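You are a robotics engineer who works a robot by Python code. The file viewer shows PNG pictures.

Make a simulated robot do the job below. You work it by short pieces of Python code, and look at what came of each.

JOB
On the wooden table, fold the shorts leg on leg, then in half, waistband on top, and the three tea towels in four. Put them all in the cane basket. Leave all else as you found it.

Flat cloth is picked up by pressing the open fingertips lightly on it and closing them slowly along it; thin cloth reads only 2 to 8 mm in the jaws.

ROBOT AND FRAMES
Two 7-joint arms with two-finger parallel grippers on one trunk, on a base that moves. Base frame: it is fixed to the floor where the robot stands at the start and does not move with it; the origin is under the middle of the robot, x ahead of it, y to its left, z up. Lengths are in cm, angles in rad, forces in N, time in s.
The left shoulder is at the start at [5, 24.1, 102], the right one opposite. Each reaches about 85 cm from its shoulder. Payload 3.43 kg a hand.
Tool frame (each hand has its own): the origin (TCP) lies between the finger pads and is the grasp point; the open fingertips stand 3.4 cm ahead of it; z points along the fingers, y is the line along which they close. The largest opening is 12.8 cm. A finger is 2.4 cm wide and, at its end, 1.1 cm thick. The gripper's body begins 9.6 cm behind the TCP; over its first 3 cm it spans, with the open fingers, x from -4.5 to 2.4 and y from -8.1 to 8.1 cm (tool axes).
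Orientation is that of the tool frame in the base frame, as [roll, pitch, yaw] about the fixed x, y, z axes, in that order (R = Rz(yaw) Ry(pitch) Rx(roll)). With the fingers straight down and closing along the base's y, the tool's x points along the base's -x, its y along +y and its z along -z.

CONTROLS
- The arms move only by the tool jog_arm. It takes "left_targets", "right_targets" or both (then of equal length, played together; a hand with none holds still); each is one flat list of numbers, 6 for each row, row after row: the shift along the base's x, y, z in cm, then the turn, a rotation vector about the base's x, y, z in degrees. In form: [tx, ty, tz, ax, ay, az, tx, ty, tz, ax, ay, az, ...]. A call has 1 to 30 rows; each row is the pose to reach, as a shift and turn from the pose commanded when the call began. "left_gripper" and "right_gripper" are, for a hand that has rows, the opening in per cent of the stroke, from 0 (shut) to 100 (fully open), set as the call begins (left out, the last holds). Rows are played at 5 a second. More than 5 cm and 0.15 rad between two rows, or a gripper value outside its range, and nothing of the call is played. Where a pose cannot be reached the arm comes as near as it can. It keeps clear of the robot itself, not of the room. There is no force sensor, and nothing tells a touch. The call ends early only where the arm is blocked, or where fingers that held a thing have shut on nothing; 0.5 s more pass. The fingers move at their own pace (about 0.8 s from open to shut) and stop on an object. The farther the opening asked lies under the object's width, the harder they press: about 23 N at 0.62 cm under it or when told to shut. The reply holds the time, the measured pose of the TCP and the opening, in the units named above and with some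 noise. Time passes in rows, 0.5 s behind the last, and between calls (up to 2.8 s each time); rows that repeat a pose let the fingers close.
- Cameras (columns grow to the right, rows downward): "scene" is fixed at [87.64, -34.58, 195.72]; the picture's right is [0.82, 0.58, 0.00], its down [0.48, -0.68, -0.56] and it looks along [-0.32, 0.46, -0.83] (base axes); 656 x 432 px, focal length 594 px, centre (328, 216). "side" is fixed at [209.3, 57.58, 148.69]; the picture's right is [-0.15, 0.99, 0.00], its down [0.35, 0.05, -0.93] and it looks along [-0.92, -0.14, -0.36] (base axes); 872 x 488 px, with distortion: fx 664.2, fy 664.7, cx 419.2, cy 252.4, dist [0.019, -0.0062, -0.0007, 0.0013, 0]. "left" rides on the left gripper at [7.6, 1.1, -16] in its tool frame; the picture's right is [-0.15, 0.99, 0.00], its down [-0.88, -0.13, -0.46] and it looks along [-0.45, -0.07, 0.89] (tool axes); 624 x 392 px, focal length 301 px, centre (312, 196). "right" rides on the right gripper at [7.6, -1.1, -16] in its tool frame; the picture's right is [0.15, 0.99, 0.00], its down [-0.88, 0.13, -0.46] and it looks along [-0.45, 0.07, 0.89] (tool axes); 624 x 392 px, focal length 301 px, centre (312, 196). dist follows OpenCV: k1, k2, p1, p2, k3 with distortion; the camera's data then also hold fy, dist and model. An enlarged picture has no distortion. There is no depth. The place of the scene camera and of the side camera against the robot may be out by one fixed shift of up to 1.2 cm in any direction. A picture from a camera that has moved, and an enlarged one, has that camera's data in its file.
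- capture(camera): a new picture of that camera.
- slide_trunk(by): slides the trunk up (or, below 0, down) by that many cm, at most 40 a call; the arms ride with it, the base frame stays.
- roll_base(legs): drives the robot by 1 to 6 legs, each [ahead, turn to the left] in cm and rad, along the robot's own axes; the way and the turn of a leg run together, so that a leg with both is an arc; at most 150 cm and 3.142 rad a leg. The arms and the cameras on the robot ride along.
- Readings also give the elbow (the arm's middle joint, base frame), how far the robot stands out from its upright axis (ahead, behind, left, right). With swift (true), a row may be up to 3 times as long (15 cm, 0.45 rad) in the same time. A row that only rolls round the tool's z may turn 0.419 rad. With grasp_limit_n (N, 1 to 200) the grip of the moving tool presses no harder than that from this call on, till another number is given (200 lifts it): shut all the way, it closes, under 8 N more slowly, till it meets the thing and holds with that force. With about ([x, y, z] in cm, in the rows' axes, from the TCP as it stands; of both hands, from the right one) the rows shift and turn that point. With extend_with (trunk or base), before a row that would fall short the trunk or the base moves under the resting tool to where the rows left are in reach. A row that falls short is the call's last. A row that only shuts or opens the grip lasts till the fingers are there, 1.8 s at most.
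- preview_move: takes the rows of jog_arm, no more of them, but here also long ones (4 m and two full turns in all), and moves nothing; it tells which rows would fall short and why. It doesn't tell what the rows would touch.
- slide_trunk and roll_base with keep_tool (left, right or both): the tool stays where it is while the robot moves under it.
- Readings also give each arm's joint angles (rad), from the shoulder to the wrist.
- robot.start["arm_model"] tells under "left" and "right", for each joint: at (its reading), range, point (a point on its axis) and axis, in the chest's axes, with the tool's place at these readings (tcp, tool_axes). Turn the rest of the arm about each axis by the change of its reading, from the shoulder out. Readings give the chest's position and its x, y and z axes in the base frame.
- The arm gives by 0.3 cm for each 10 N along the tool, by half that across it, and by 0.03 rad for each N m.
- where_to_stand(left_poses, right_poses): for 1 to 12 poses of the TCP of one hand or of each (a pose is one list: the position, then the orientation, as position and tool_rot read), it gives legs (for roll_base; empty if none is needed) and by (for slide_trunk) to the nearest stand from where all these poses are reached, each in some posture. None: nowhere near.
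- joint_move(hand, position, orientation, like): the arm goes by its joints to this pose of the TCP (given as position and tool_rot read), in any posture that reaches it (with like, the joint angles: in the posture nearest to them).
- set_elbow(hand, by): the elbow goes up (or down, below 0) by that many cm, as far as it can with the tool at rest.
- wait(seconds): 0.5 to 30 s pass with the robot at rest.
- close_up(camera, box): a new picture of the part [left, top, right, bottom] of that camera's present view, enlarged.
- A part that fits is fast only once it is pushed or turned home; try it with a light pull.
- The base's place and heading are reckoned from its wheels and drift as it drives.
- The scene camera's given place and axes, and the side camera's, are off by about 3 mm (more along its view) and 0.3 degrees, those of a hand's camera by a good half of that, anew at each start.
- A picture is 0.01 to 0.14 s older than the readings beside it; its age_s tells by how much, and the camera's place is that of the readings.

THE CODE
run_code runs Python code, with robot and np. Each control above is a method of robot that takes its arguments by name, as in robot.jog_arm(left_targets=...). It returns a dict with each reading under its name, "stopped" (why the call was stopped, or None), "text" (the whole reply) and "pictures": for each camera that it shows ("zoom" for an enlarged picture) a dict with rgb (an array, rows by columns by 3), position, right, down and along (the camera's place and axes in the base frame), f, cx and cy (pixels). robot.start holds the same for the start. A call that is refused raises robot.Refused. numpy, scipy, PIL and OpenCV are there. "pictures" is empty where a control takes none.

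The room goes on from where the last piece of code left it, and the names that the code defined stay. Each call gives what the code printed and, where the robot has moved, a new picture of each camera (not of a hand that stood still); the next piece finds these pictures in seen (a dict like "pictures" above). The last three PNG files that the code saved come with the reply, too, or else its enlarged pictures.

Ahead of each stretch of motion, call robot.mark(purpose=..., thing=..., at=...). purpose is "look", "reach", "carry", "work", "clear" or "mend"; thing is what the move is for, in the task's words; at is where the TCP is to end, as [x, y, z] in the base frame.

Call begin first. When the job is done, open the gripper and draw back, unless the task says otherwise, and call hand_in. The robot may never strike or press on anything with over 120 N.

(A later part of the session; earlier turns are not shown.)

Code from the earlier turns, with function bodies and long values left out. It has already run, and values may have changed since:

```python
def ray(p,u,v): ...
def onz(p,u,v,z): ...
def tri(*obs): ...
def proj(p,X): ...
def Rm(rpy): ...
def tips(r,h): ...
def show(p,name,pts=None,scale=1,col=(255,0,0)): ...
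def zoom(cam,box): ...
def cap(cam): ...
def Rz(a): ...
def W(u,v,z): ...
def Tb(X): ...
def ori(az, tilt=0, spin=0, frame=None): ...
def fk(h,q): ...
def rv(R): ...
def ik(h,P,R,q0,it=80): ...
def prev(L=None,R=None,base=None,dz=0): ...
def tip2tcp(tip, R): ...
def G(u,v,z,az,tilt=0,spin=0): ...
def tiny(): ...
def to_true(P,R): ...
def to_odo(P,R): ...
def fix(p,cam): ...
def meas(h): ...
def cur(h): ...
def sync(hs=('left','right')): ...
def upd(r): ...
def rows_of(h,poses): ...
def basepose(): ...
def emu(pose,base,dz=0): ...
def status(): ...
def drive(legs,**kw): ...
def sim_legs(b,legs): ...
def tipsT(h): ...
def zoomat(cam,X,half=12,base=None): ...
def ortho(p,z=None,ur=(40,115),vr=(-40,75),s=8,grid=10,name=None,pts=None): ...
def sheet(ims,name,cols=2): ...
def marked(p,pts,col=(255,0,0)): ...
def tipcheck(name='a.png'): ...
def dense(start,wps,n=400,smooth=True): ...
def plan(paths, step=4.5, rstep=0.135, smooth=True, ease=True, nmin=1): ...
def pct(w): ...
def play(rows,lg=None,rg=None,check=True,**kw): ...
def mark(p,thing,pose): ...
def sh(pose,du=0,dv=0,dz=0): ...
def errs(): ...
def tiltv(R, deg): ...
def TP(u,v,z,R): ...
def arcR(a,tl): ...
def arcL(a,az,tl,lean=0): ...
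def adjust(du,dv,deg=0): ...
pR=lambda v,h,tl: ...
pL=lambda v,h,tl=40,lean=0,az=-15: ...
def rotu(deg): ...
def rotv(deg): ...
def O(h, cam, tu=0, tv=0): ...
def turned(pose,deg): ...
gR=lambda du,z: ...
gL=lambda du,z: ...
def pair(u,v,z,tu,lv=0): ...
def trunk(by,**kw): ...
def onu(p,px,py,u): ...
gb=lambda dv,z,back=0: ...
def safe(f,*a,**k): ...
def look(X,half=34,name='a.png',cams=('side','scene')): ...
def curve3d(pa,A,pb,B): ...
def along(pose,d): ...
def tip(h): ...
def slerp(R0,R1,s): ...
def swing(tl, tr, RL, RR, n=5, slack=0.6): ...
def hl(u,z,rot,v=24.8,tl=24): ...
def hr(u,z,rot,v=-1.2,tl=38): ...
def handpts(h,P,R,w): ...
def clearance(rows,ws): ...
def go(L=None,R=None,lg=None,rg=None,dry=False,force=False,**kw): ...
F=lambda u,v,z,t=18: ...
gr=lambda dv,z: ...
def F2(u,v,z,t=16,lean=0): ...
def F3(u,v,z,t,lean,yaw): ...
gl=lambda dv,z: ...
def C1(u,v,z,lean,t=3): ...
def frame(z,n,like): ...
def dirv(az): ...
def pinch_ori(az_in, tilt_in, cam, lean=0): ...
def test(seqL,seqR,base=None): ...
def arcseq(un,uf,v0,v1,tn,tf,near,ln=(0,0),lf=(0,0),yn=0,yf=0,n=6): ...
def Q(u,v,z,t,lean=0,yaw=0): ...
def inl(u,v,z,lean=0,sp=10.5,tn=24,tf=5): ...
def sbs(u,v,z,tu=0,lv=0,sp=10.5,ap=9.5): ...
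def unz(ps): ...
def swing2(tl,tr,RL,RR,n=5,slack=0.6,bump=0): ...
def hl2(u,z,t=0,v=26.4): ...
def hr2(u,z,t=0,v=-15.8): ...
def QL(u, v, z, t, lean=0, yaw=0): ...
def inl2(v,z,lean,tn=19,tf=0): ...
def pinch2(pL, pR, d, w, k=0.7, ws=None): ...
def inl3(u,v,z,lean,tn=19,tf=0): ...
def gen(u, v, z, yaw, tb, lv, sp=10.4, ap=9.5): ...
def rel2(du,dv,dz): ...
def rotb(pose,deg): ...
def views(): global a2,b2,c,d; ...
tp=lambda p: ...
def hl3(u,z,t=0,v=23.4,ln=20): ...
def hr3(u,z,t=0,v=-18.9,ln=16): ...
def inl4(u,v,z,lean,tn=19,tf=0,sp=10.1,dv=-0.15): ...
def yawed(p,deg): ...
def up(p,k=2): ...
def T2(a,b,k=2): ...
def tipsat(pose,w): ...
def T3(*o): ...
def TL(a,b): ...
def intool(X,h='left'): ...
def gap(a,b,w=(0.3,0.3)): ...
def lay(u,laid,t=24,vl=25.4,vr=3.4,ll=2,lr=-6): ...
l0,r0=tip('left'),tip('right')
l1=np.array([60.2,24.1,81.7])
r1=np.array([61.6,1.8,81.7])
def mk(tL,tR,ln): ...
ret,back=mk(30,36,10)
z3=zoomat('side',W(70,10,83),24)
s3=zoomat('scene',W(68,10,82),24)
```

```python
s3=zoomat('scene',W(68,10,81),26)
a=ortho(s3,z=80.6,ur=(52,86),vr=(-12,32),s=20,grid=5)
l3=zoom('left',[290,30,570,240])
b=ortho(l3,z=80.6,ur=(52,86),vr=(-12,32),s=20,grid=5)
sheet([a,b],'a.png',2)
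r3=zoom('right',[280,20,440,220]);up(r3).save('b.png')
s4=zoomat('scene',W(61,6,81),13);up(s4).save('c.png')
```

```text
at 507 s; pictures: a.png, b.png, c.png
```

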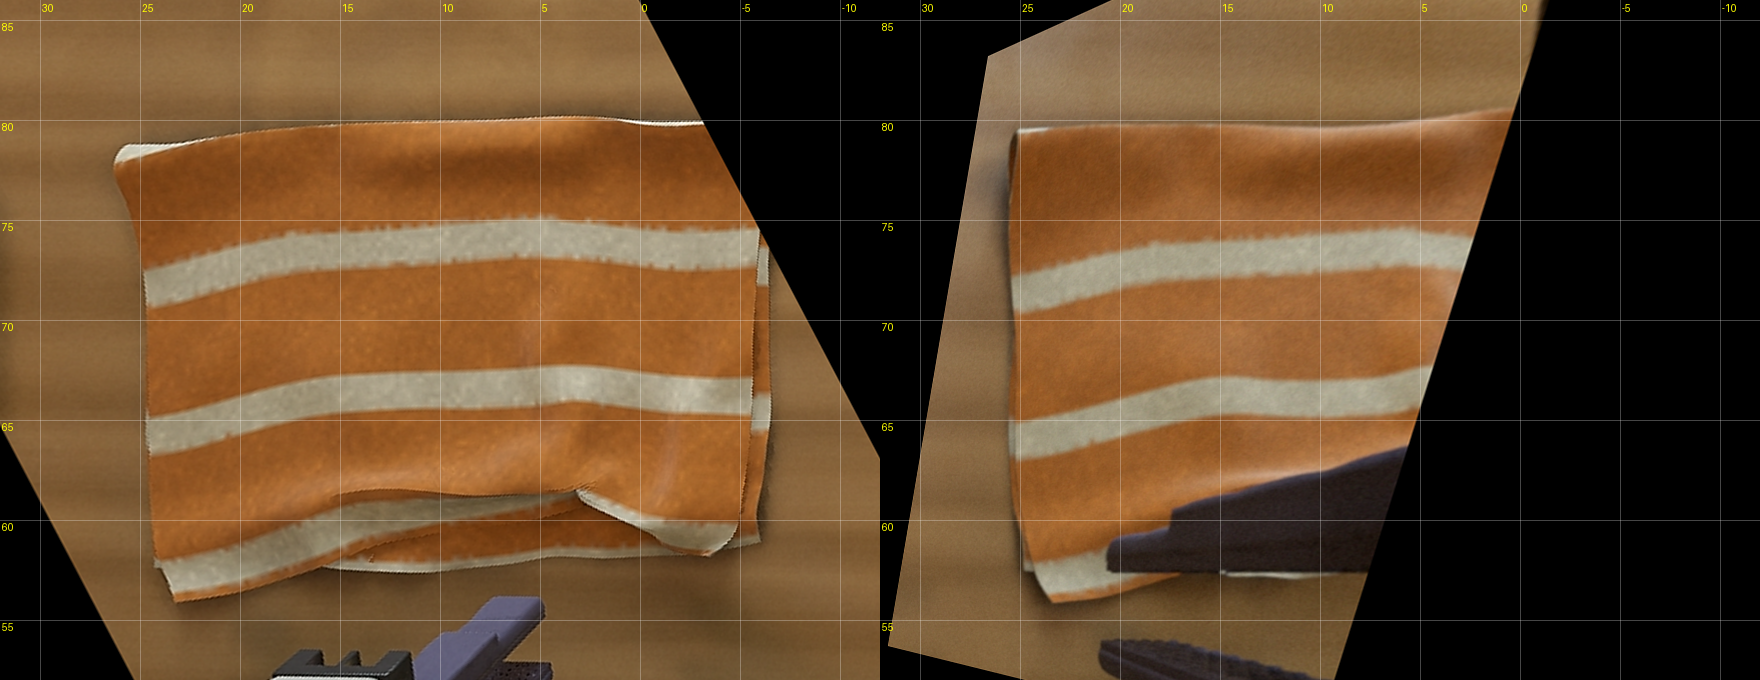

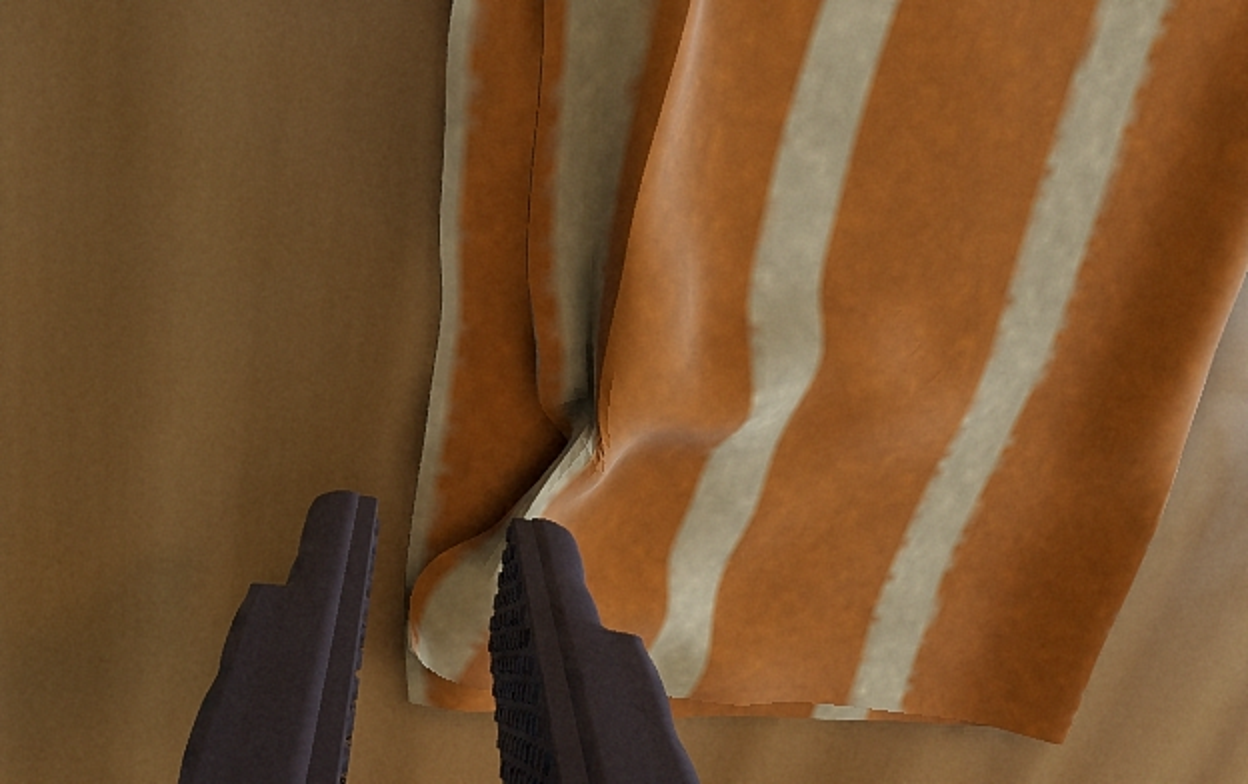

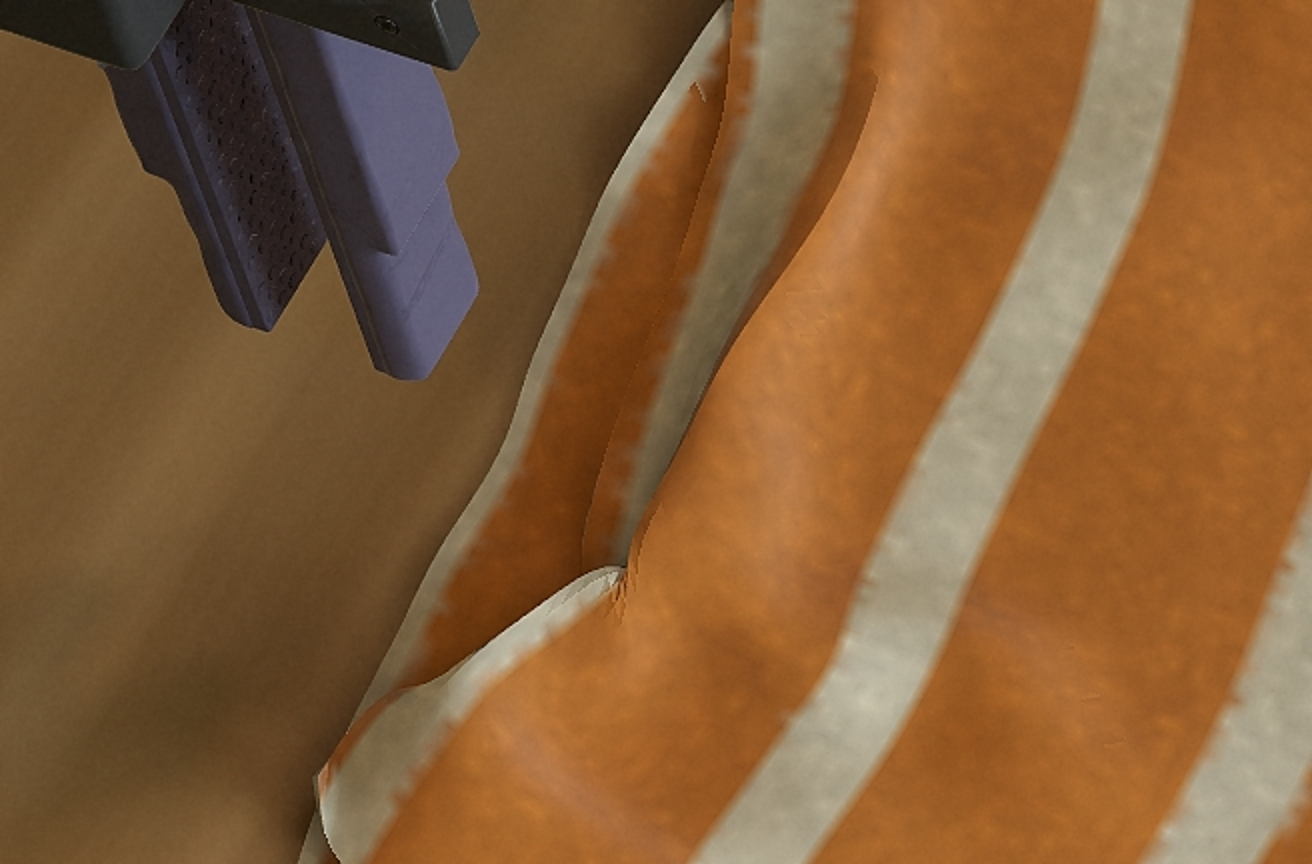

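```python
gL=QL(76.2,24.0,79.87,0,-3);gR=QL(60.7,23.7,79.87,14,-3)
def slp(h,p,s): return slerp(cur(h)[1],p[1],s)
Lp=[TP(66,24.1,90,slp('left',gL,0.5)),TP(74.8,24,87.5,slp('left',gL,0.95)),sh(gL,0,0,3.6)]
Rp=[TP(59,9,90,slp('right',gR,0.5)),TP(61,20.5,88,slp('right',gR,0.95)),sh(gR,0,0,3.6)]
print(prev(Lp+[gL],Rp+[gR]))
rows=plan({'left':Lp,'right':Rp},4.5,0.135,True,True,1)
print([gap(a,b,(5,5)) for a,b in zip(rows['left'],rows['right'])],gap(gL,gR,(5,5)))
print(clearance(rows,{'left':5,'right':5}))
```

```text
every row is in reach
[9.1, 8.5, 7.8, 7.1, 6.1, 5.3, 4.6, 4.2, 4.2, 3.9, 3.8, 4.1, 5.3, 5.6] 5.6
{}
at 507 s; pictures: scene, side
```

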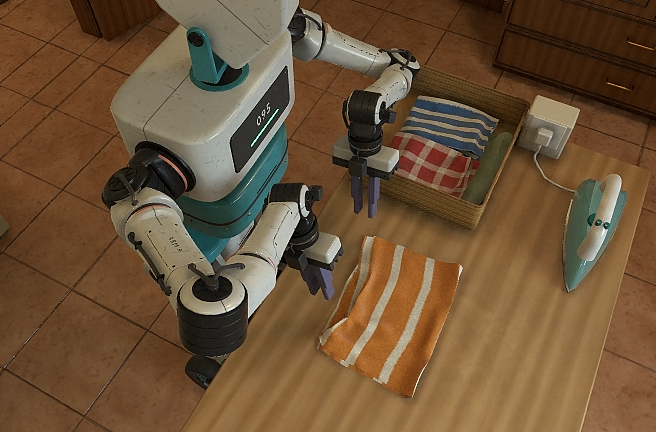

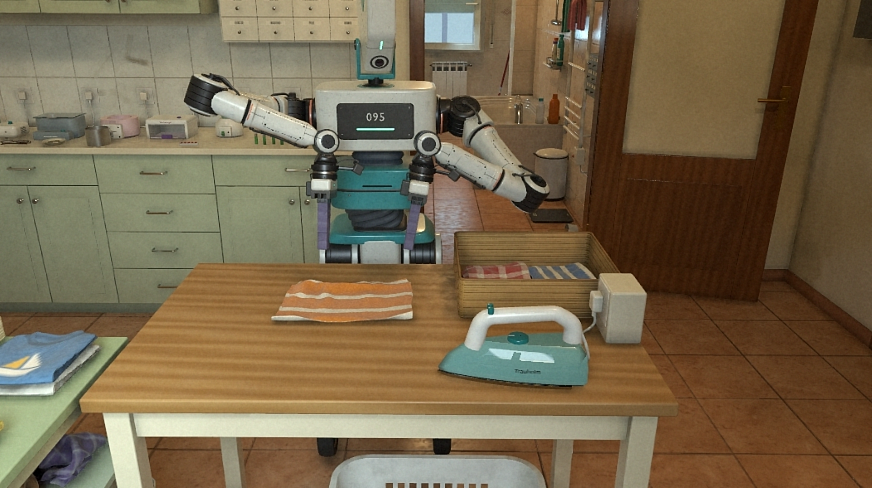

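```python
mark('reach','orange tea towel',gL)
safe(go,Lp,Rp,lg=5,rg=5)
status()
l3=zoom('left',[210,60,410,220]);r3=zoom('right',[210,60,410,220]);s3=zoomat('scene',W(68,23,81),16);z3=zoomat('side',W(70,22,83),12)
T=np.r_[tipsat(gL,5),tipsat(gR,5)]
sheet([marked(p,T,(0,255,0)) for p in(l3,r3,s3,z3)],'now.png',2)
```

```text
left tcp(uvz) [76.23 24.11 86.9 ] err [ 0.03 -0.07  0.03] rot err 0.004 w 5.01 q [ 1.24  0.29 -1.28  1.25 -1.9   1.61  0.86] elbow [ 55.27  46.87 108.8 ]
right tcp(uvz) [59.87 23.83 87.07] err [-0.01 -0.04  0.02] rot err 0.004 w 5.04 q [ 1.67 -0.12 -1.91  1.68 -1.74  1.33  1.87] elbow [ 58.79  -2.71 120.3 ]
base [22.4  14.47  2.11] chest z 117.99 t 510.3 stopped None
at 510 s; pictures: scene, right, left, side, now.png
```

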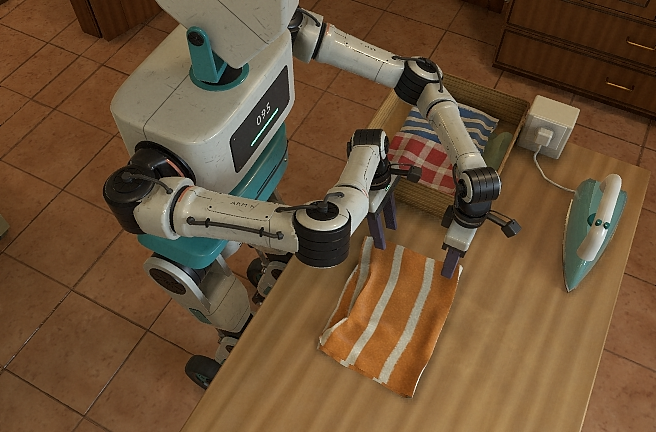

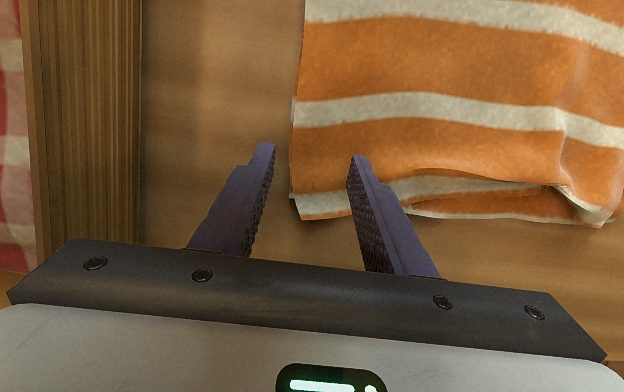

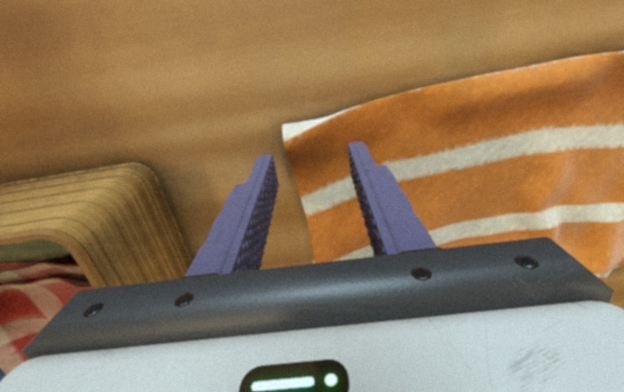

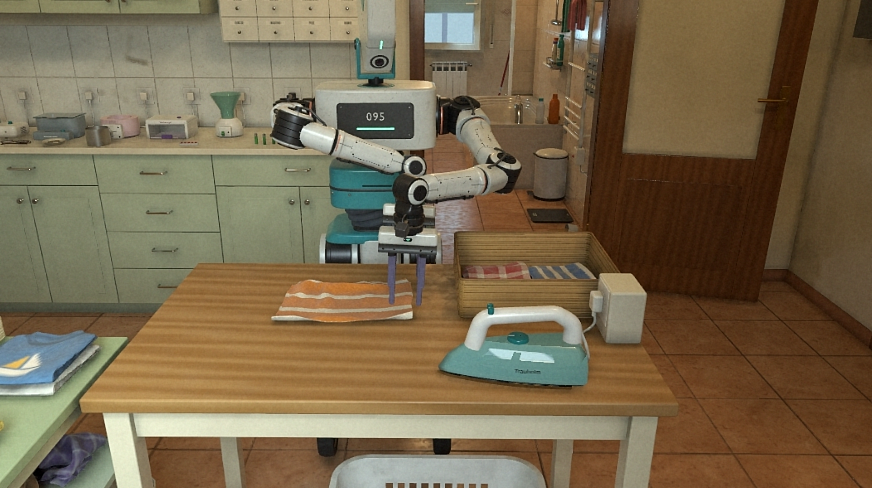

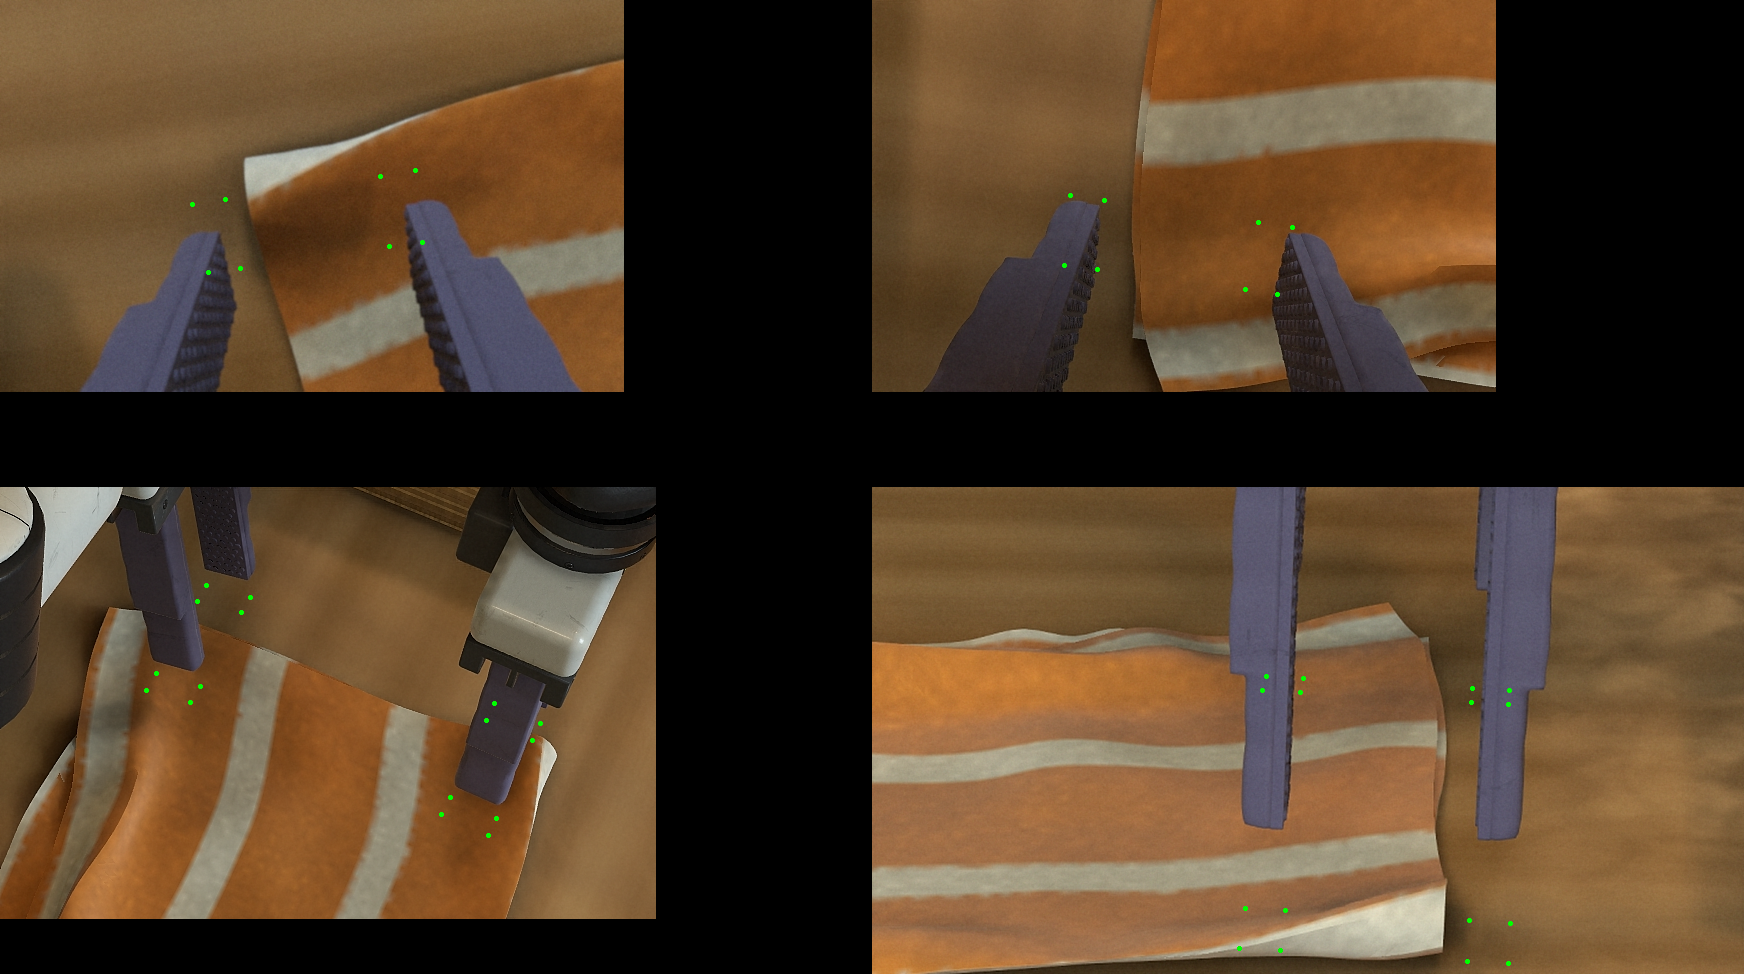

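```python
gL=QL(75.7,24.05,79.87,0,-3);gR=QL(60.5,23.7,79.87,14,-3)
safe(go,[gL],[gR],step=2.0)
print(errs())
print(pinch2(gL,gR,(0,-1),5,0.6))
print(errs())
l3=zoom('left',[210,60,410,220]);r3=zoom('right',[210,60,410,220]);s3=zoomat('scene',W(68,21,81),16);z3=zoomat('side',W(70,21,83),12)
sheet([l3,r3,s3,z3],'now.png',2)
```

```text
{'left': (array([ 0.01, -0.09,  0.36]), 0.006, 4.98), 'right': (array([ 0.02, -0.04,  0.27]), 0.007, 5.03)}
[(3.11, 2.18), (0.81, 1.51), (0.62, 0.72)]
{'left': (array([0.01, 0.06, 0.38]), 0.006, 0.62), 'right': (array([-0.01,  0.09,  0.3 ]), 0.01, 0.72)}
at 515 s; pictures: scene, right, left, side, now.png
```

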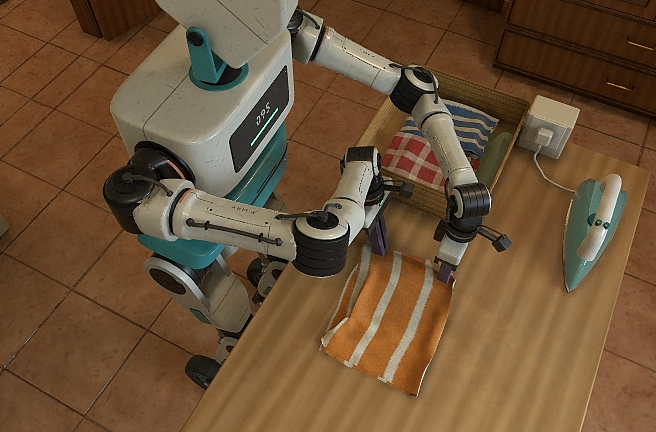

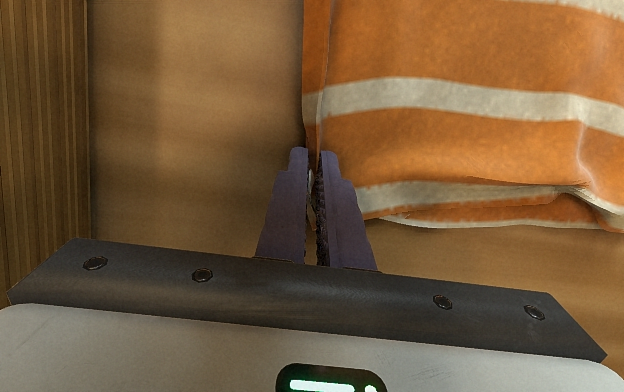

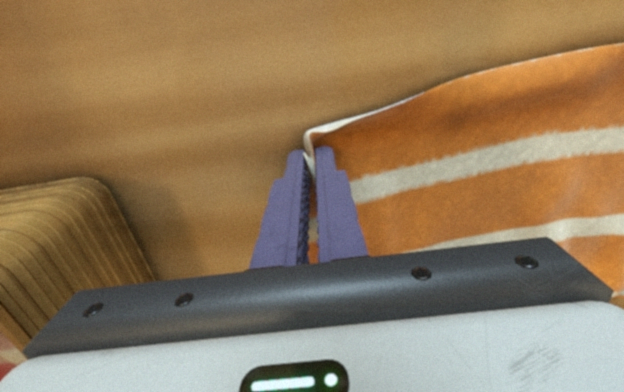

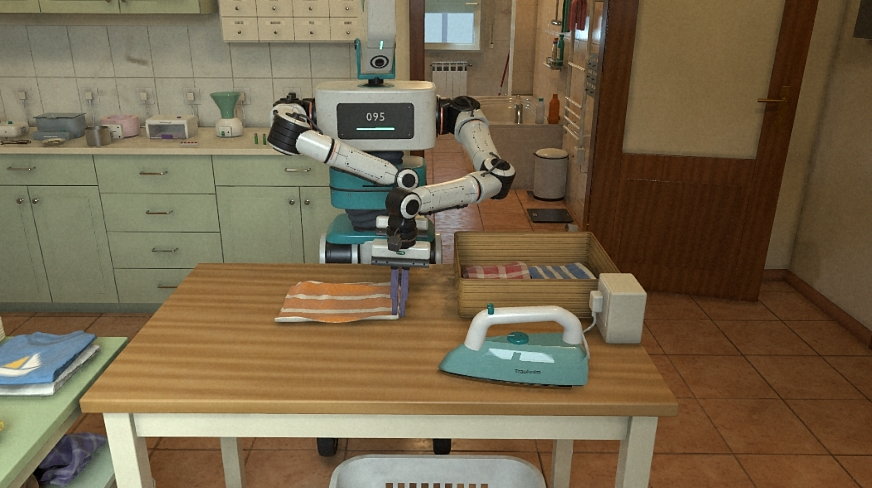

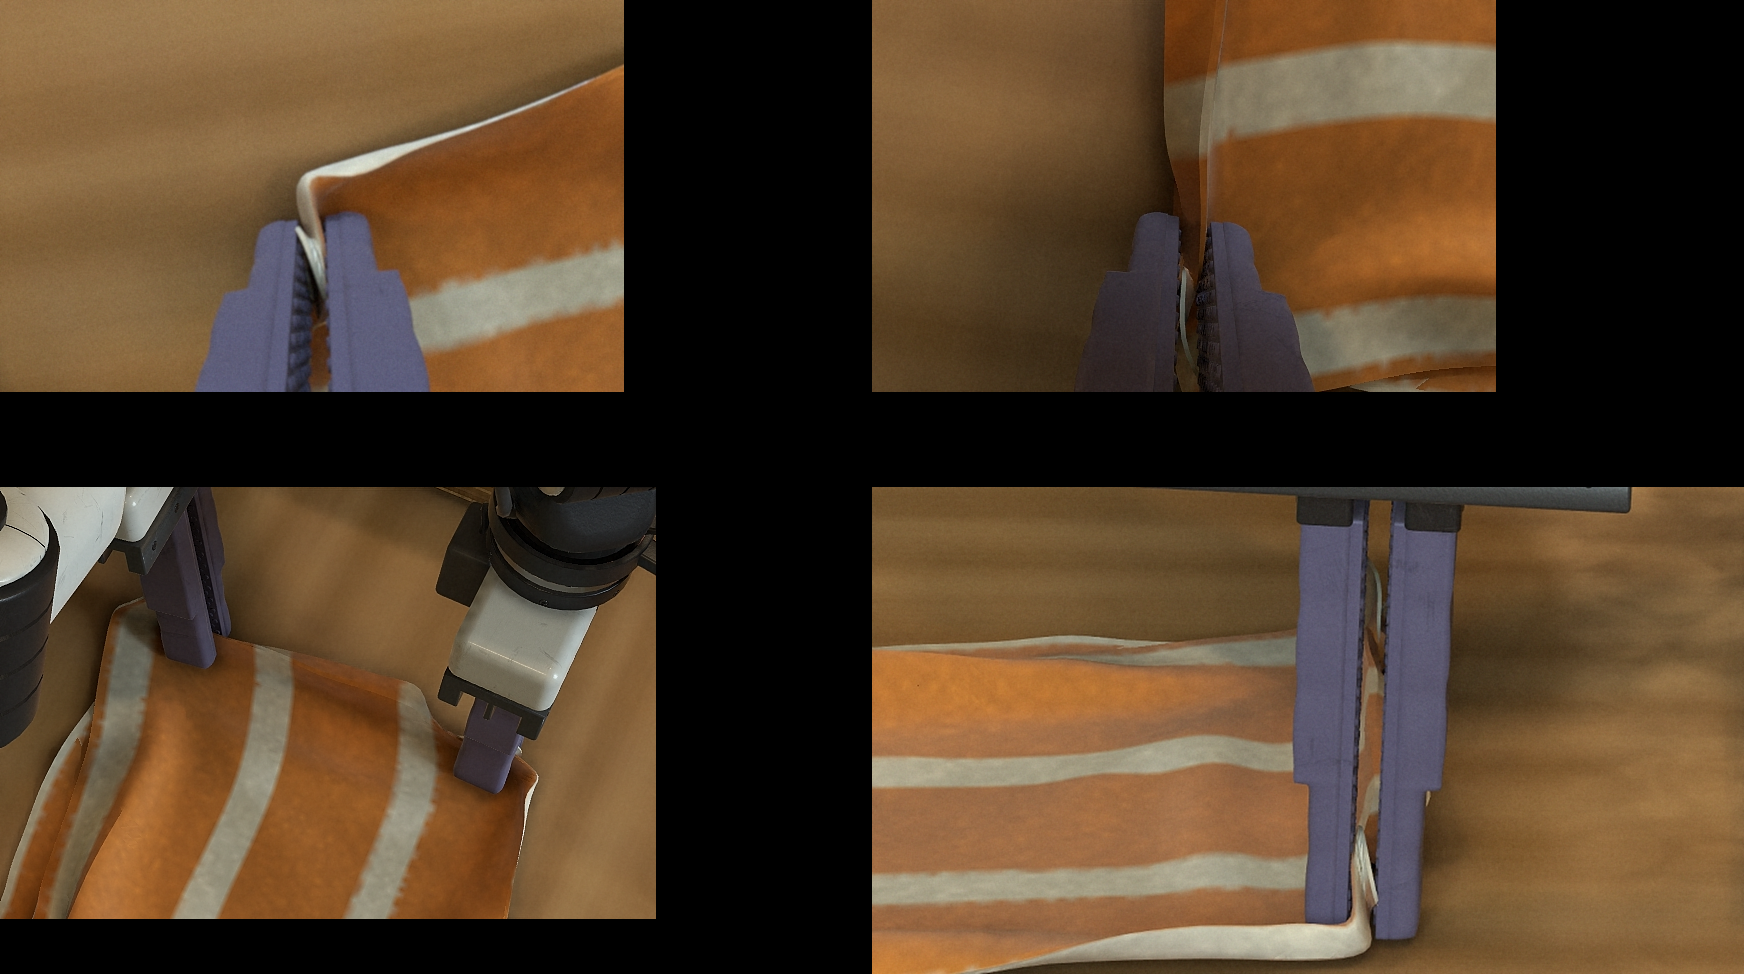

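```python
def pr(v,z,lean,tL=0,tR=14,du=0,dvR=-0.35): return QL(75.8+du,v,z,tL,lean),QL(60.45+du,v+dvR,z,tR,lean)
ps=[pr(22.3,84,-2),pr(22.7,91,0),pr(22.2,96.5,0,3,17),pr(16.8,94.2,0,5,19)]
print(prev(*unz(ps)))
mark('work','orange tea towel',ps[-1][0])
safe(go,*unz(ps),step=3.0)
print(errs())
s3=zoomat('scene',W(68,10,84),22);z3=zoomat('side',W(70,12,86),18)
sheet([cap('left'),cap('right'),s3,z3],'now.png',2)
```

```text
every row is in reach
{'left': (array([ 0.03, -0.07,  0.03]), 0.003, 0.43), 'right': (array([ 0.04, -0.08, -0.04]), 0.002, 0.64)}
at 517 s; pictures: scene, right, left, side, now.png
```

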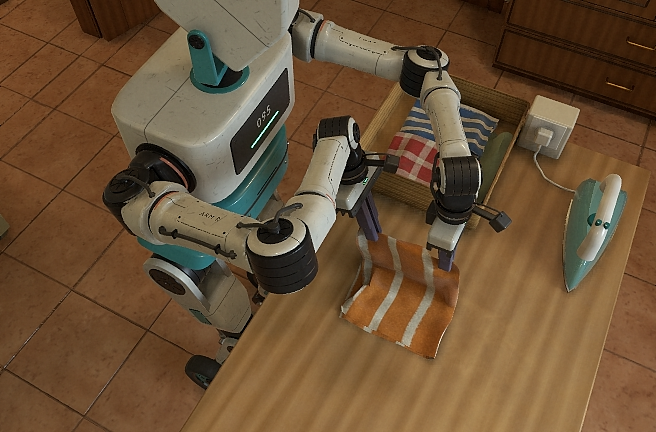

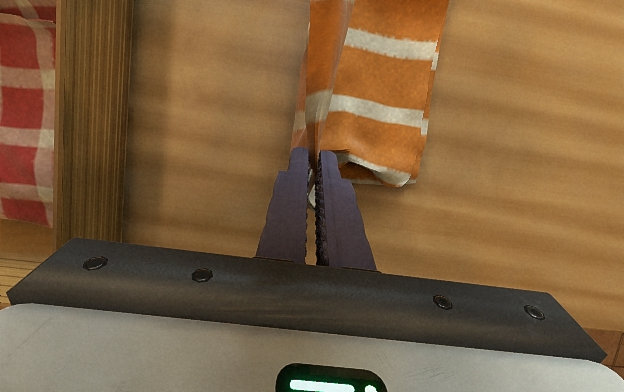

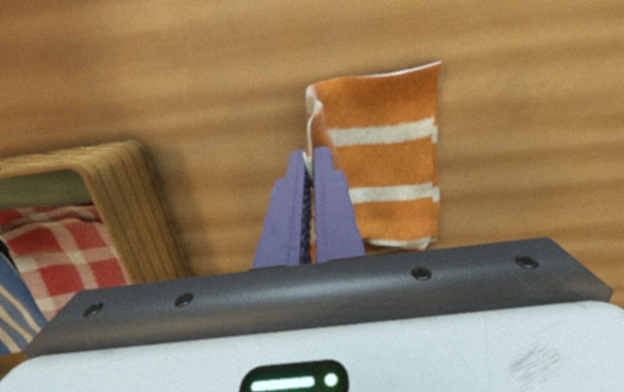

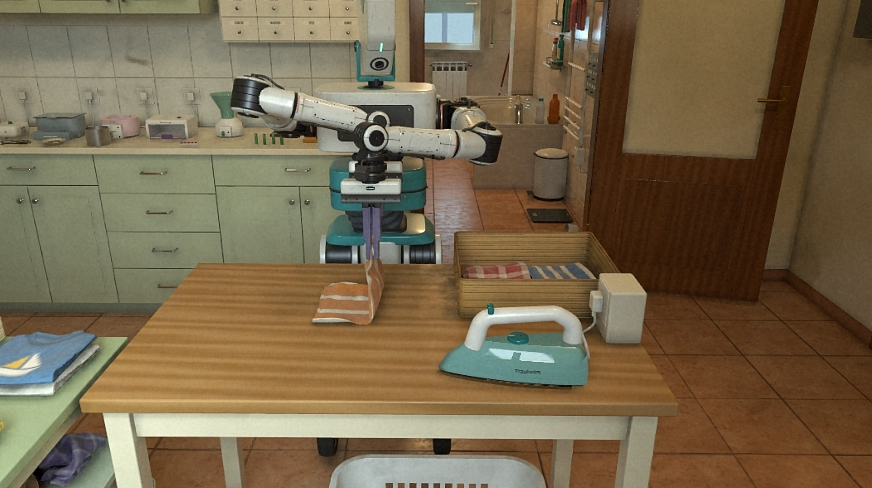

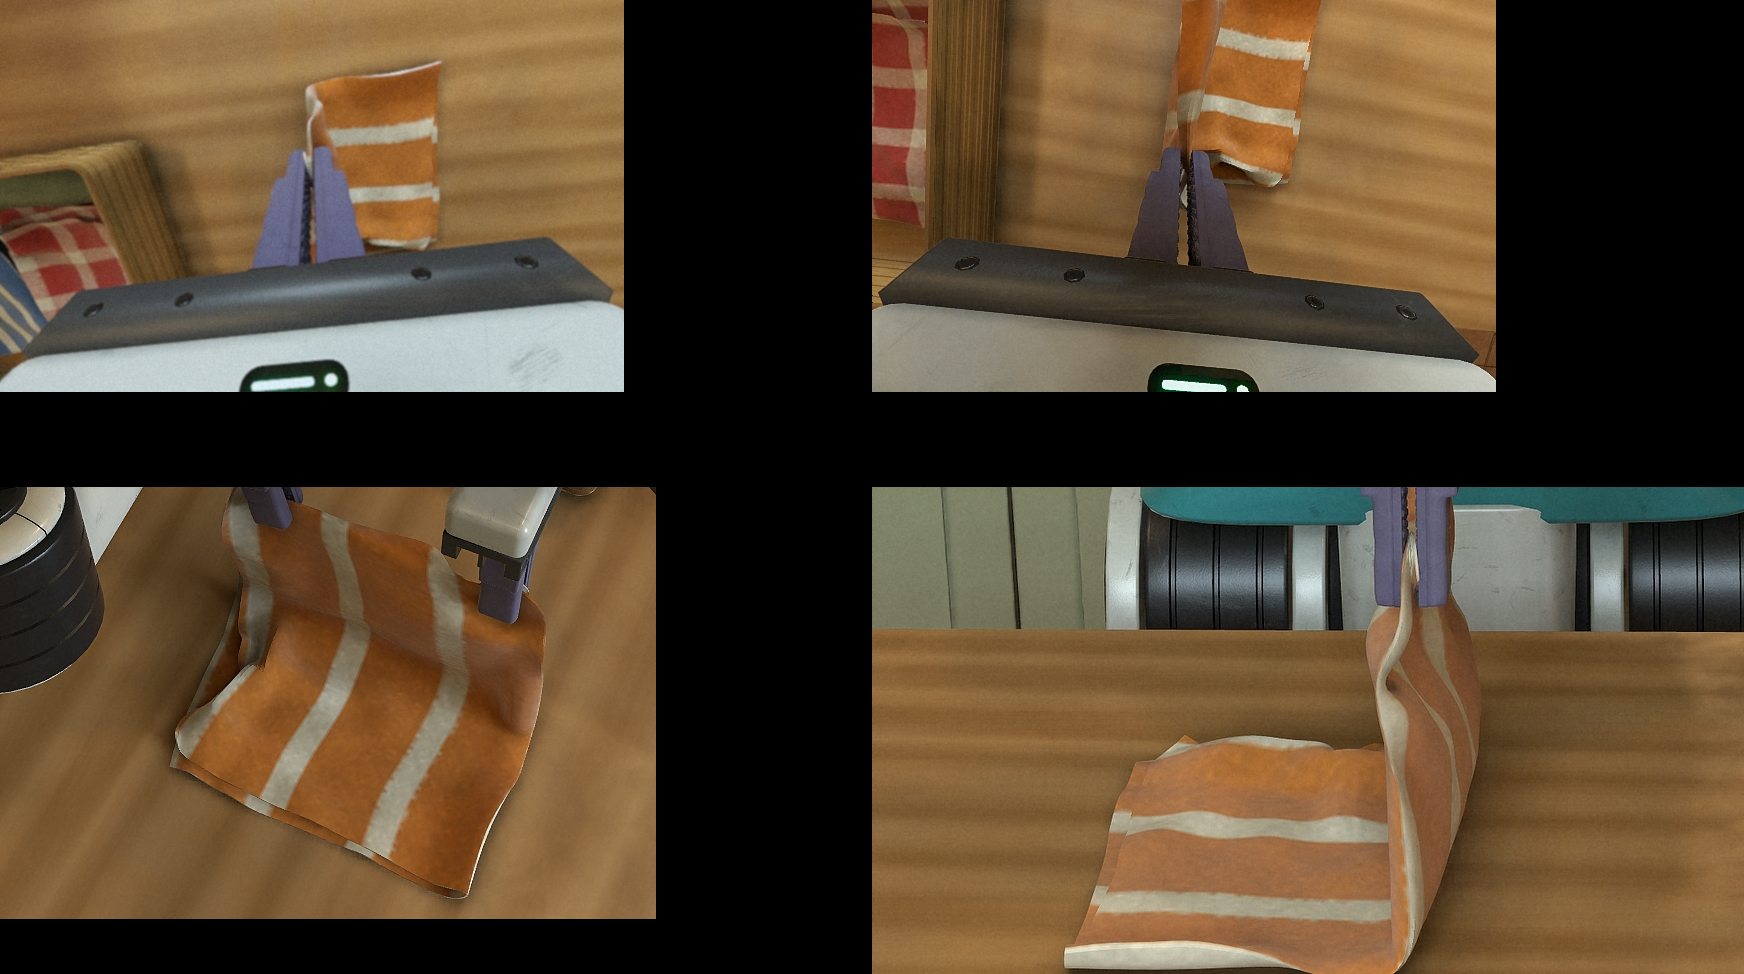

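```python
l3=zoom('left',[280,40,480,260]);r3=zoom('right',[280,0,480,200])
sheet([ortho(p,z=80.4,ur=(52,86),vr=(-4,26),s=18,grid=5) for p in(s3,l3,r3)],'a.png',3)
z4=zoomat('side',W(76,17,95),6);r4=zoom('right',[270,90,370,220]);s4=zoomat('scene',W(68,17,95),13)
sheet([z4,r4,s4],'b.png',2)
print(tip('left'),tip('right'))
```

```text
[75.8 16.8 94.3] [60.45 16.45 94.59]
at 517 s; pictures: a.png, b.png
```

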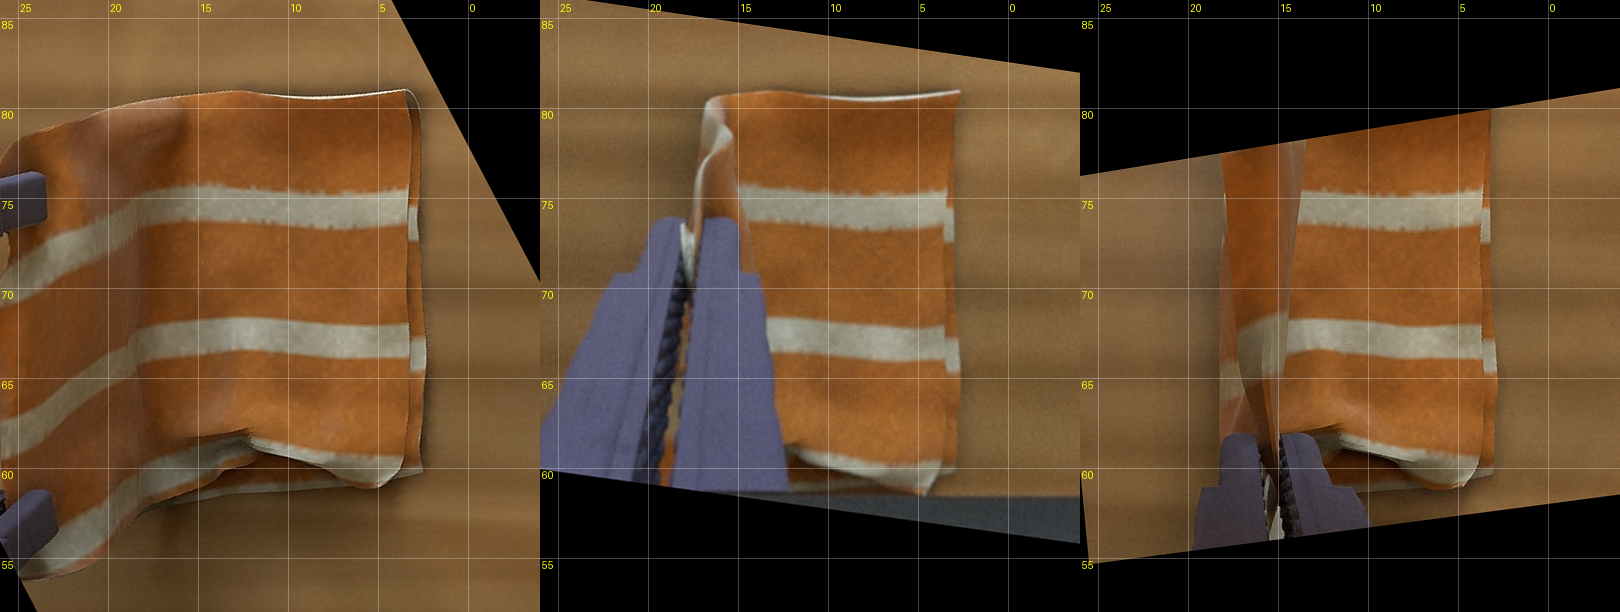

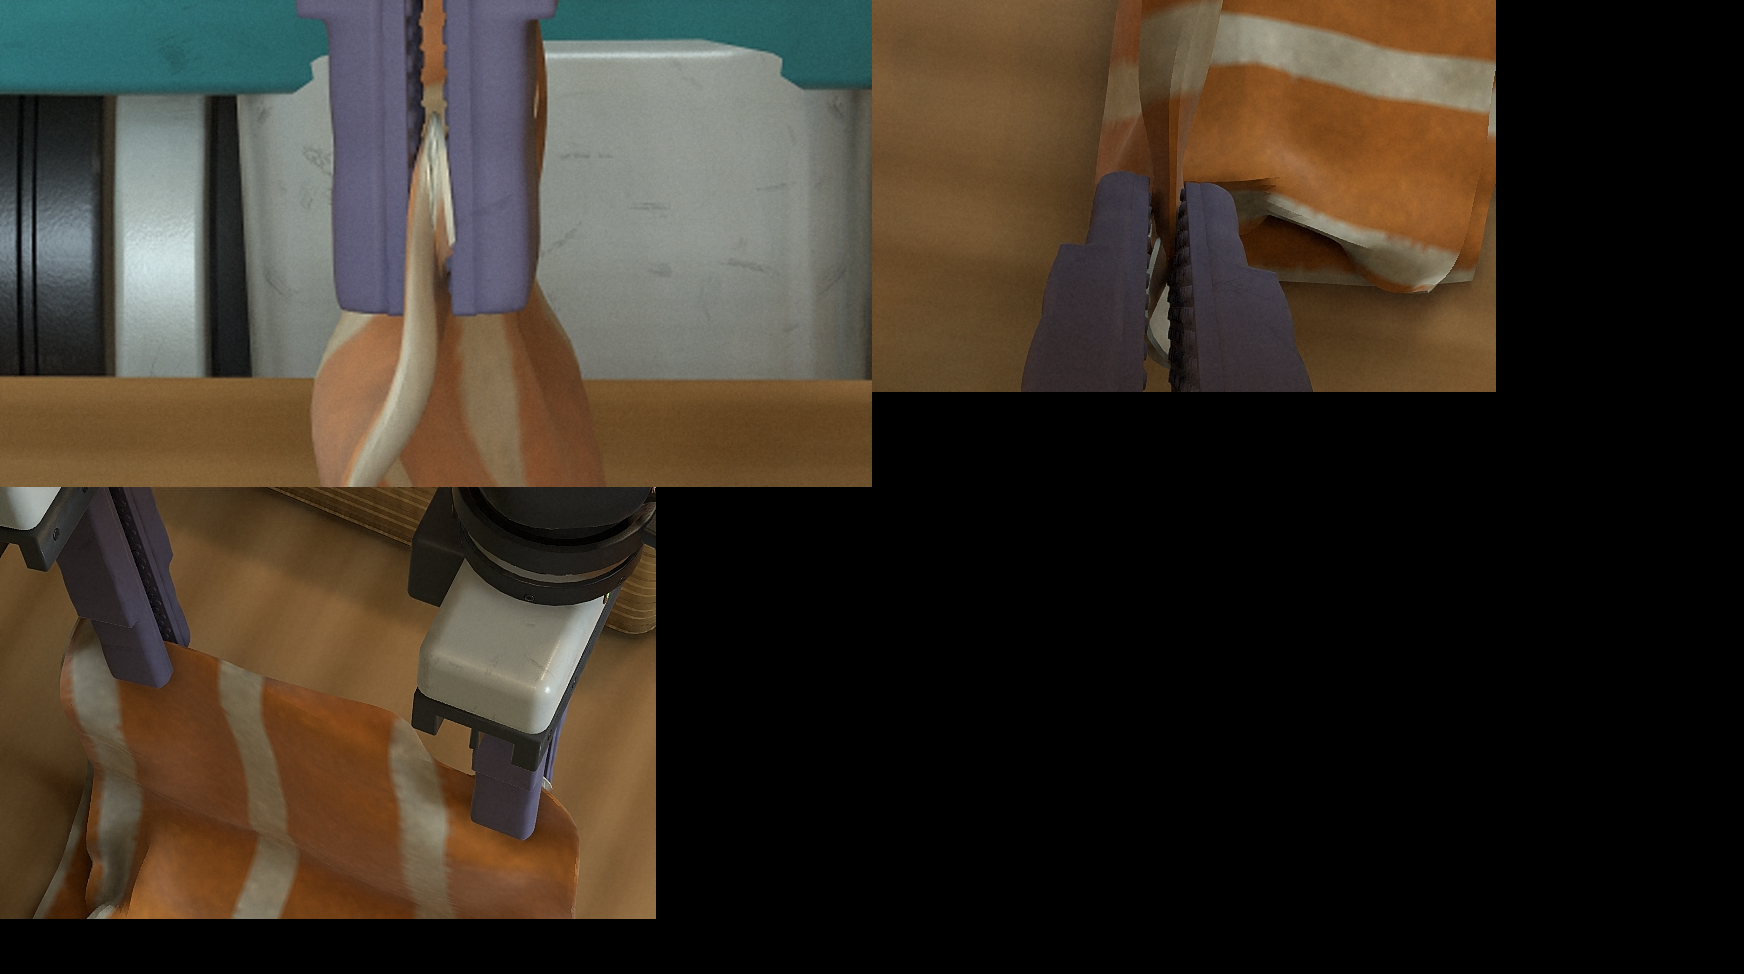

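```python
ps=[pr(14.6,90.6,0,6,19,0.4,-0.3),pr(11.0,86.2,0,7,19,0.9,-0.3),pr(7.0,82.2,0,8,19,1.4,-0.3)]
bk=[pr(4.0,82.1,-3,8,19,1.4,-0.3),pr(1.0,82.6,-8,8,19,1.4,-0.3),pr(2.0,88,-8,8,19,1.4,-0.3)]
print(prev(*unz(ps+bk)))
mark('work','orange tea towel',ps[-1][0])
safe(go,*unz(ps),step=2.4)
print(errs())
s3=zoomat('scene',W(69,10,82),18);z3=zoomat('side',W(72,11,83),13)
sheet([cap('left'),cap('right'),s3,z3],'now.png',2)
```

```text
every row is in reach
{'left': (array([ 0.01, -0.06,  0.09]), 0.004, 0.43), 'right': (array([ 0.05, -0.07,  0.01]), 0.002, 0.64)}
at 519 s; pictures: scene, right, left, side, now.png
```

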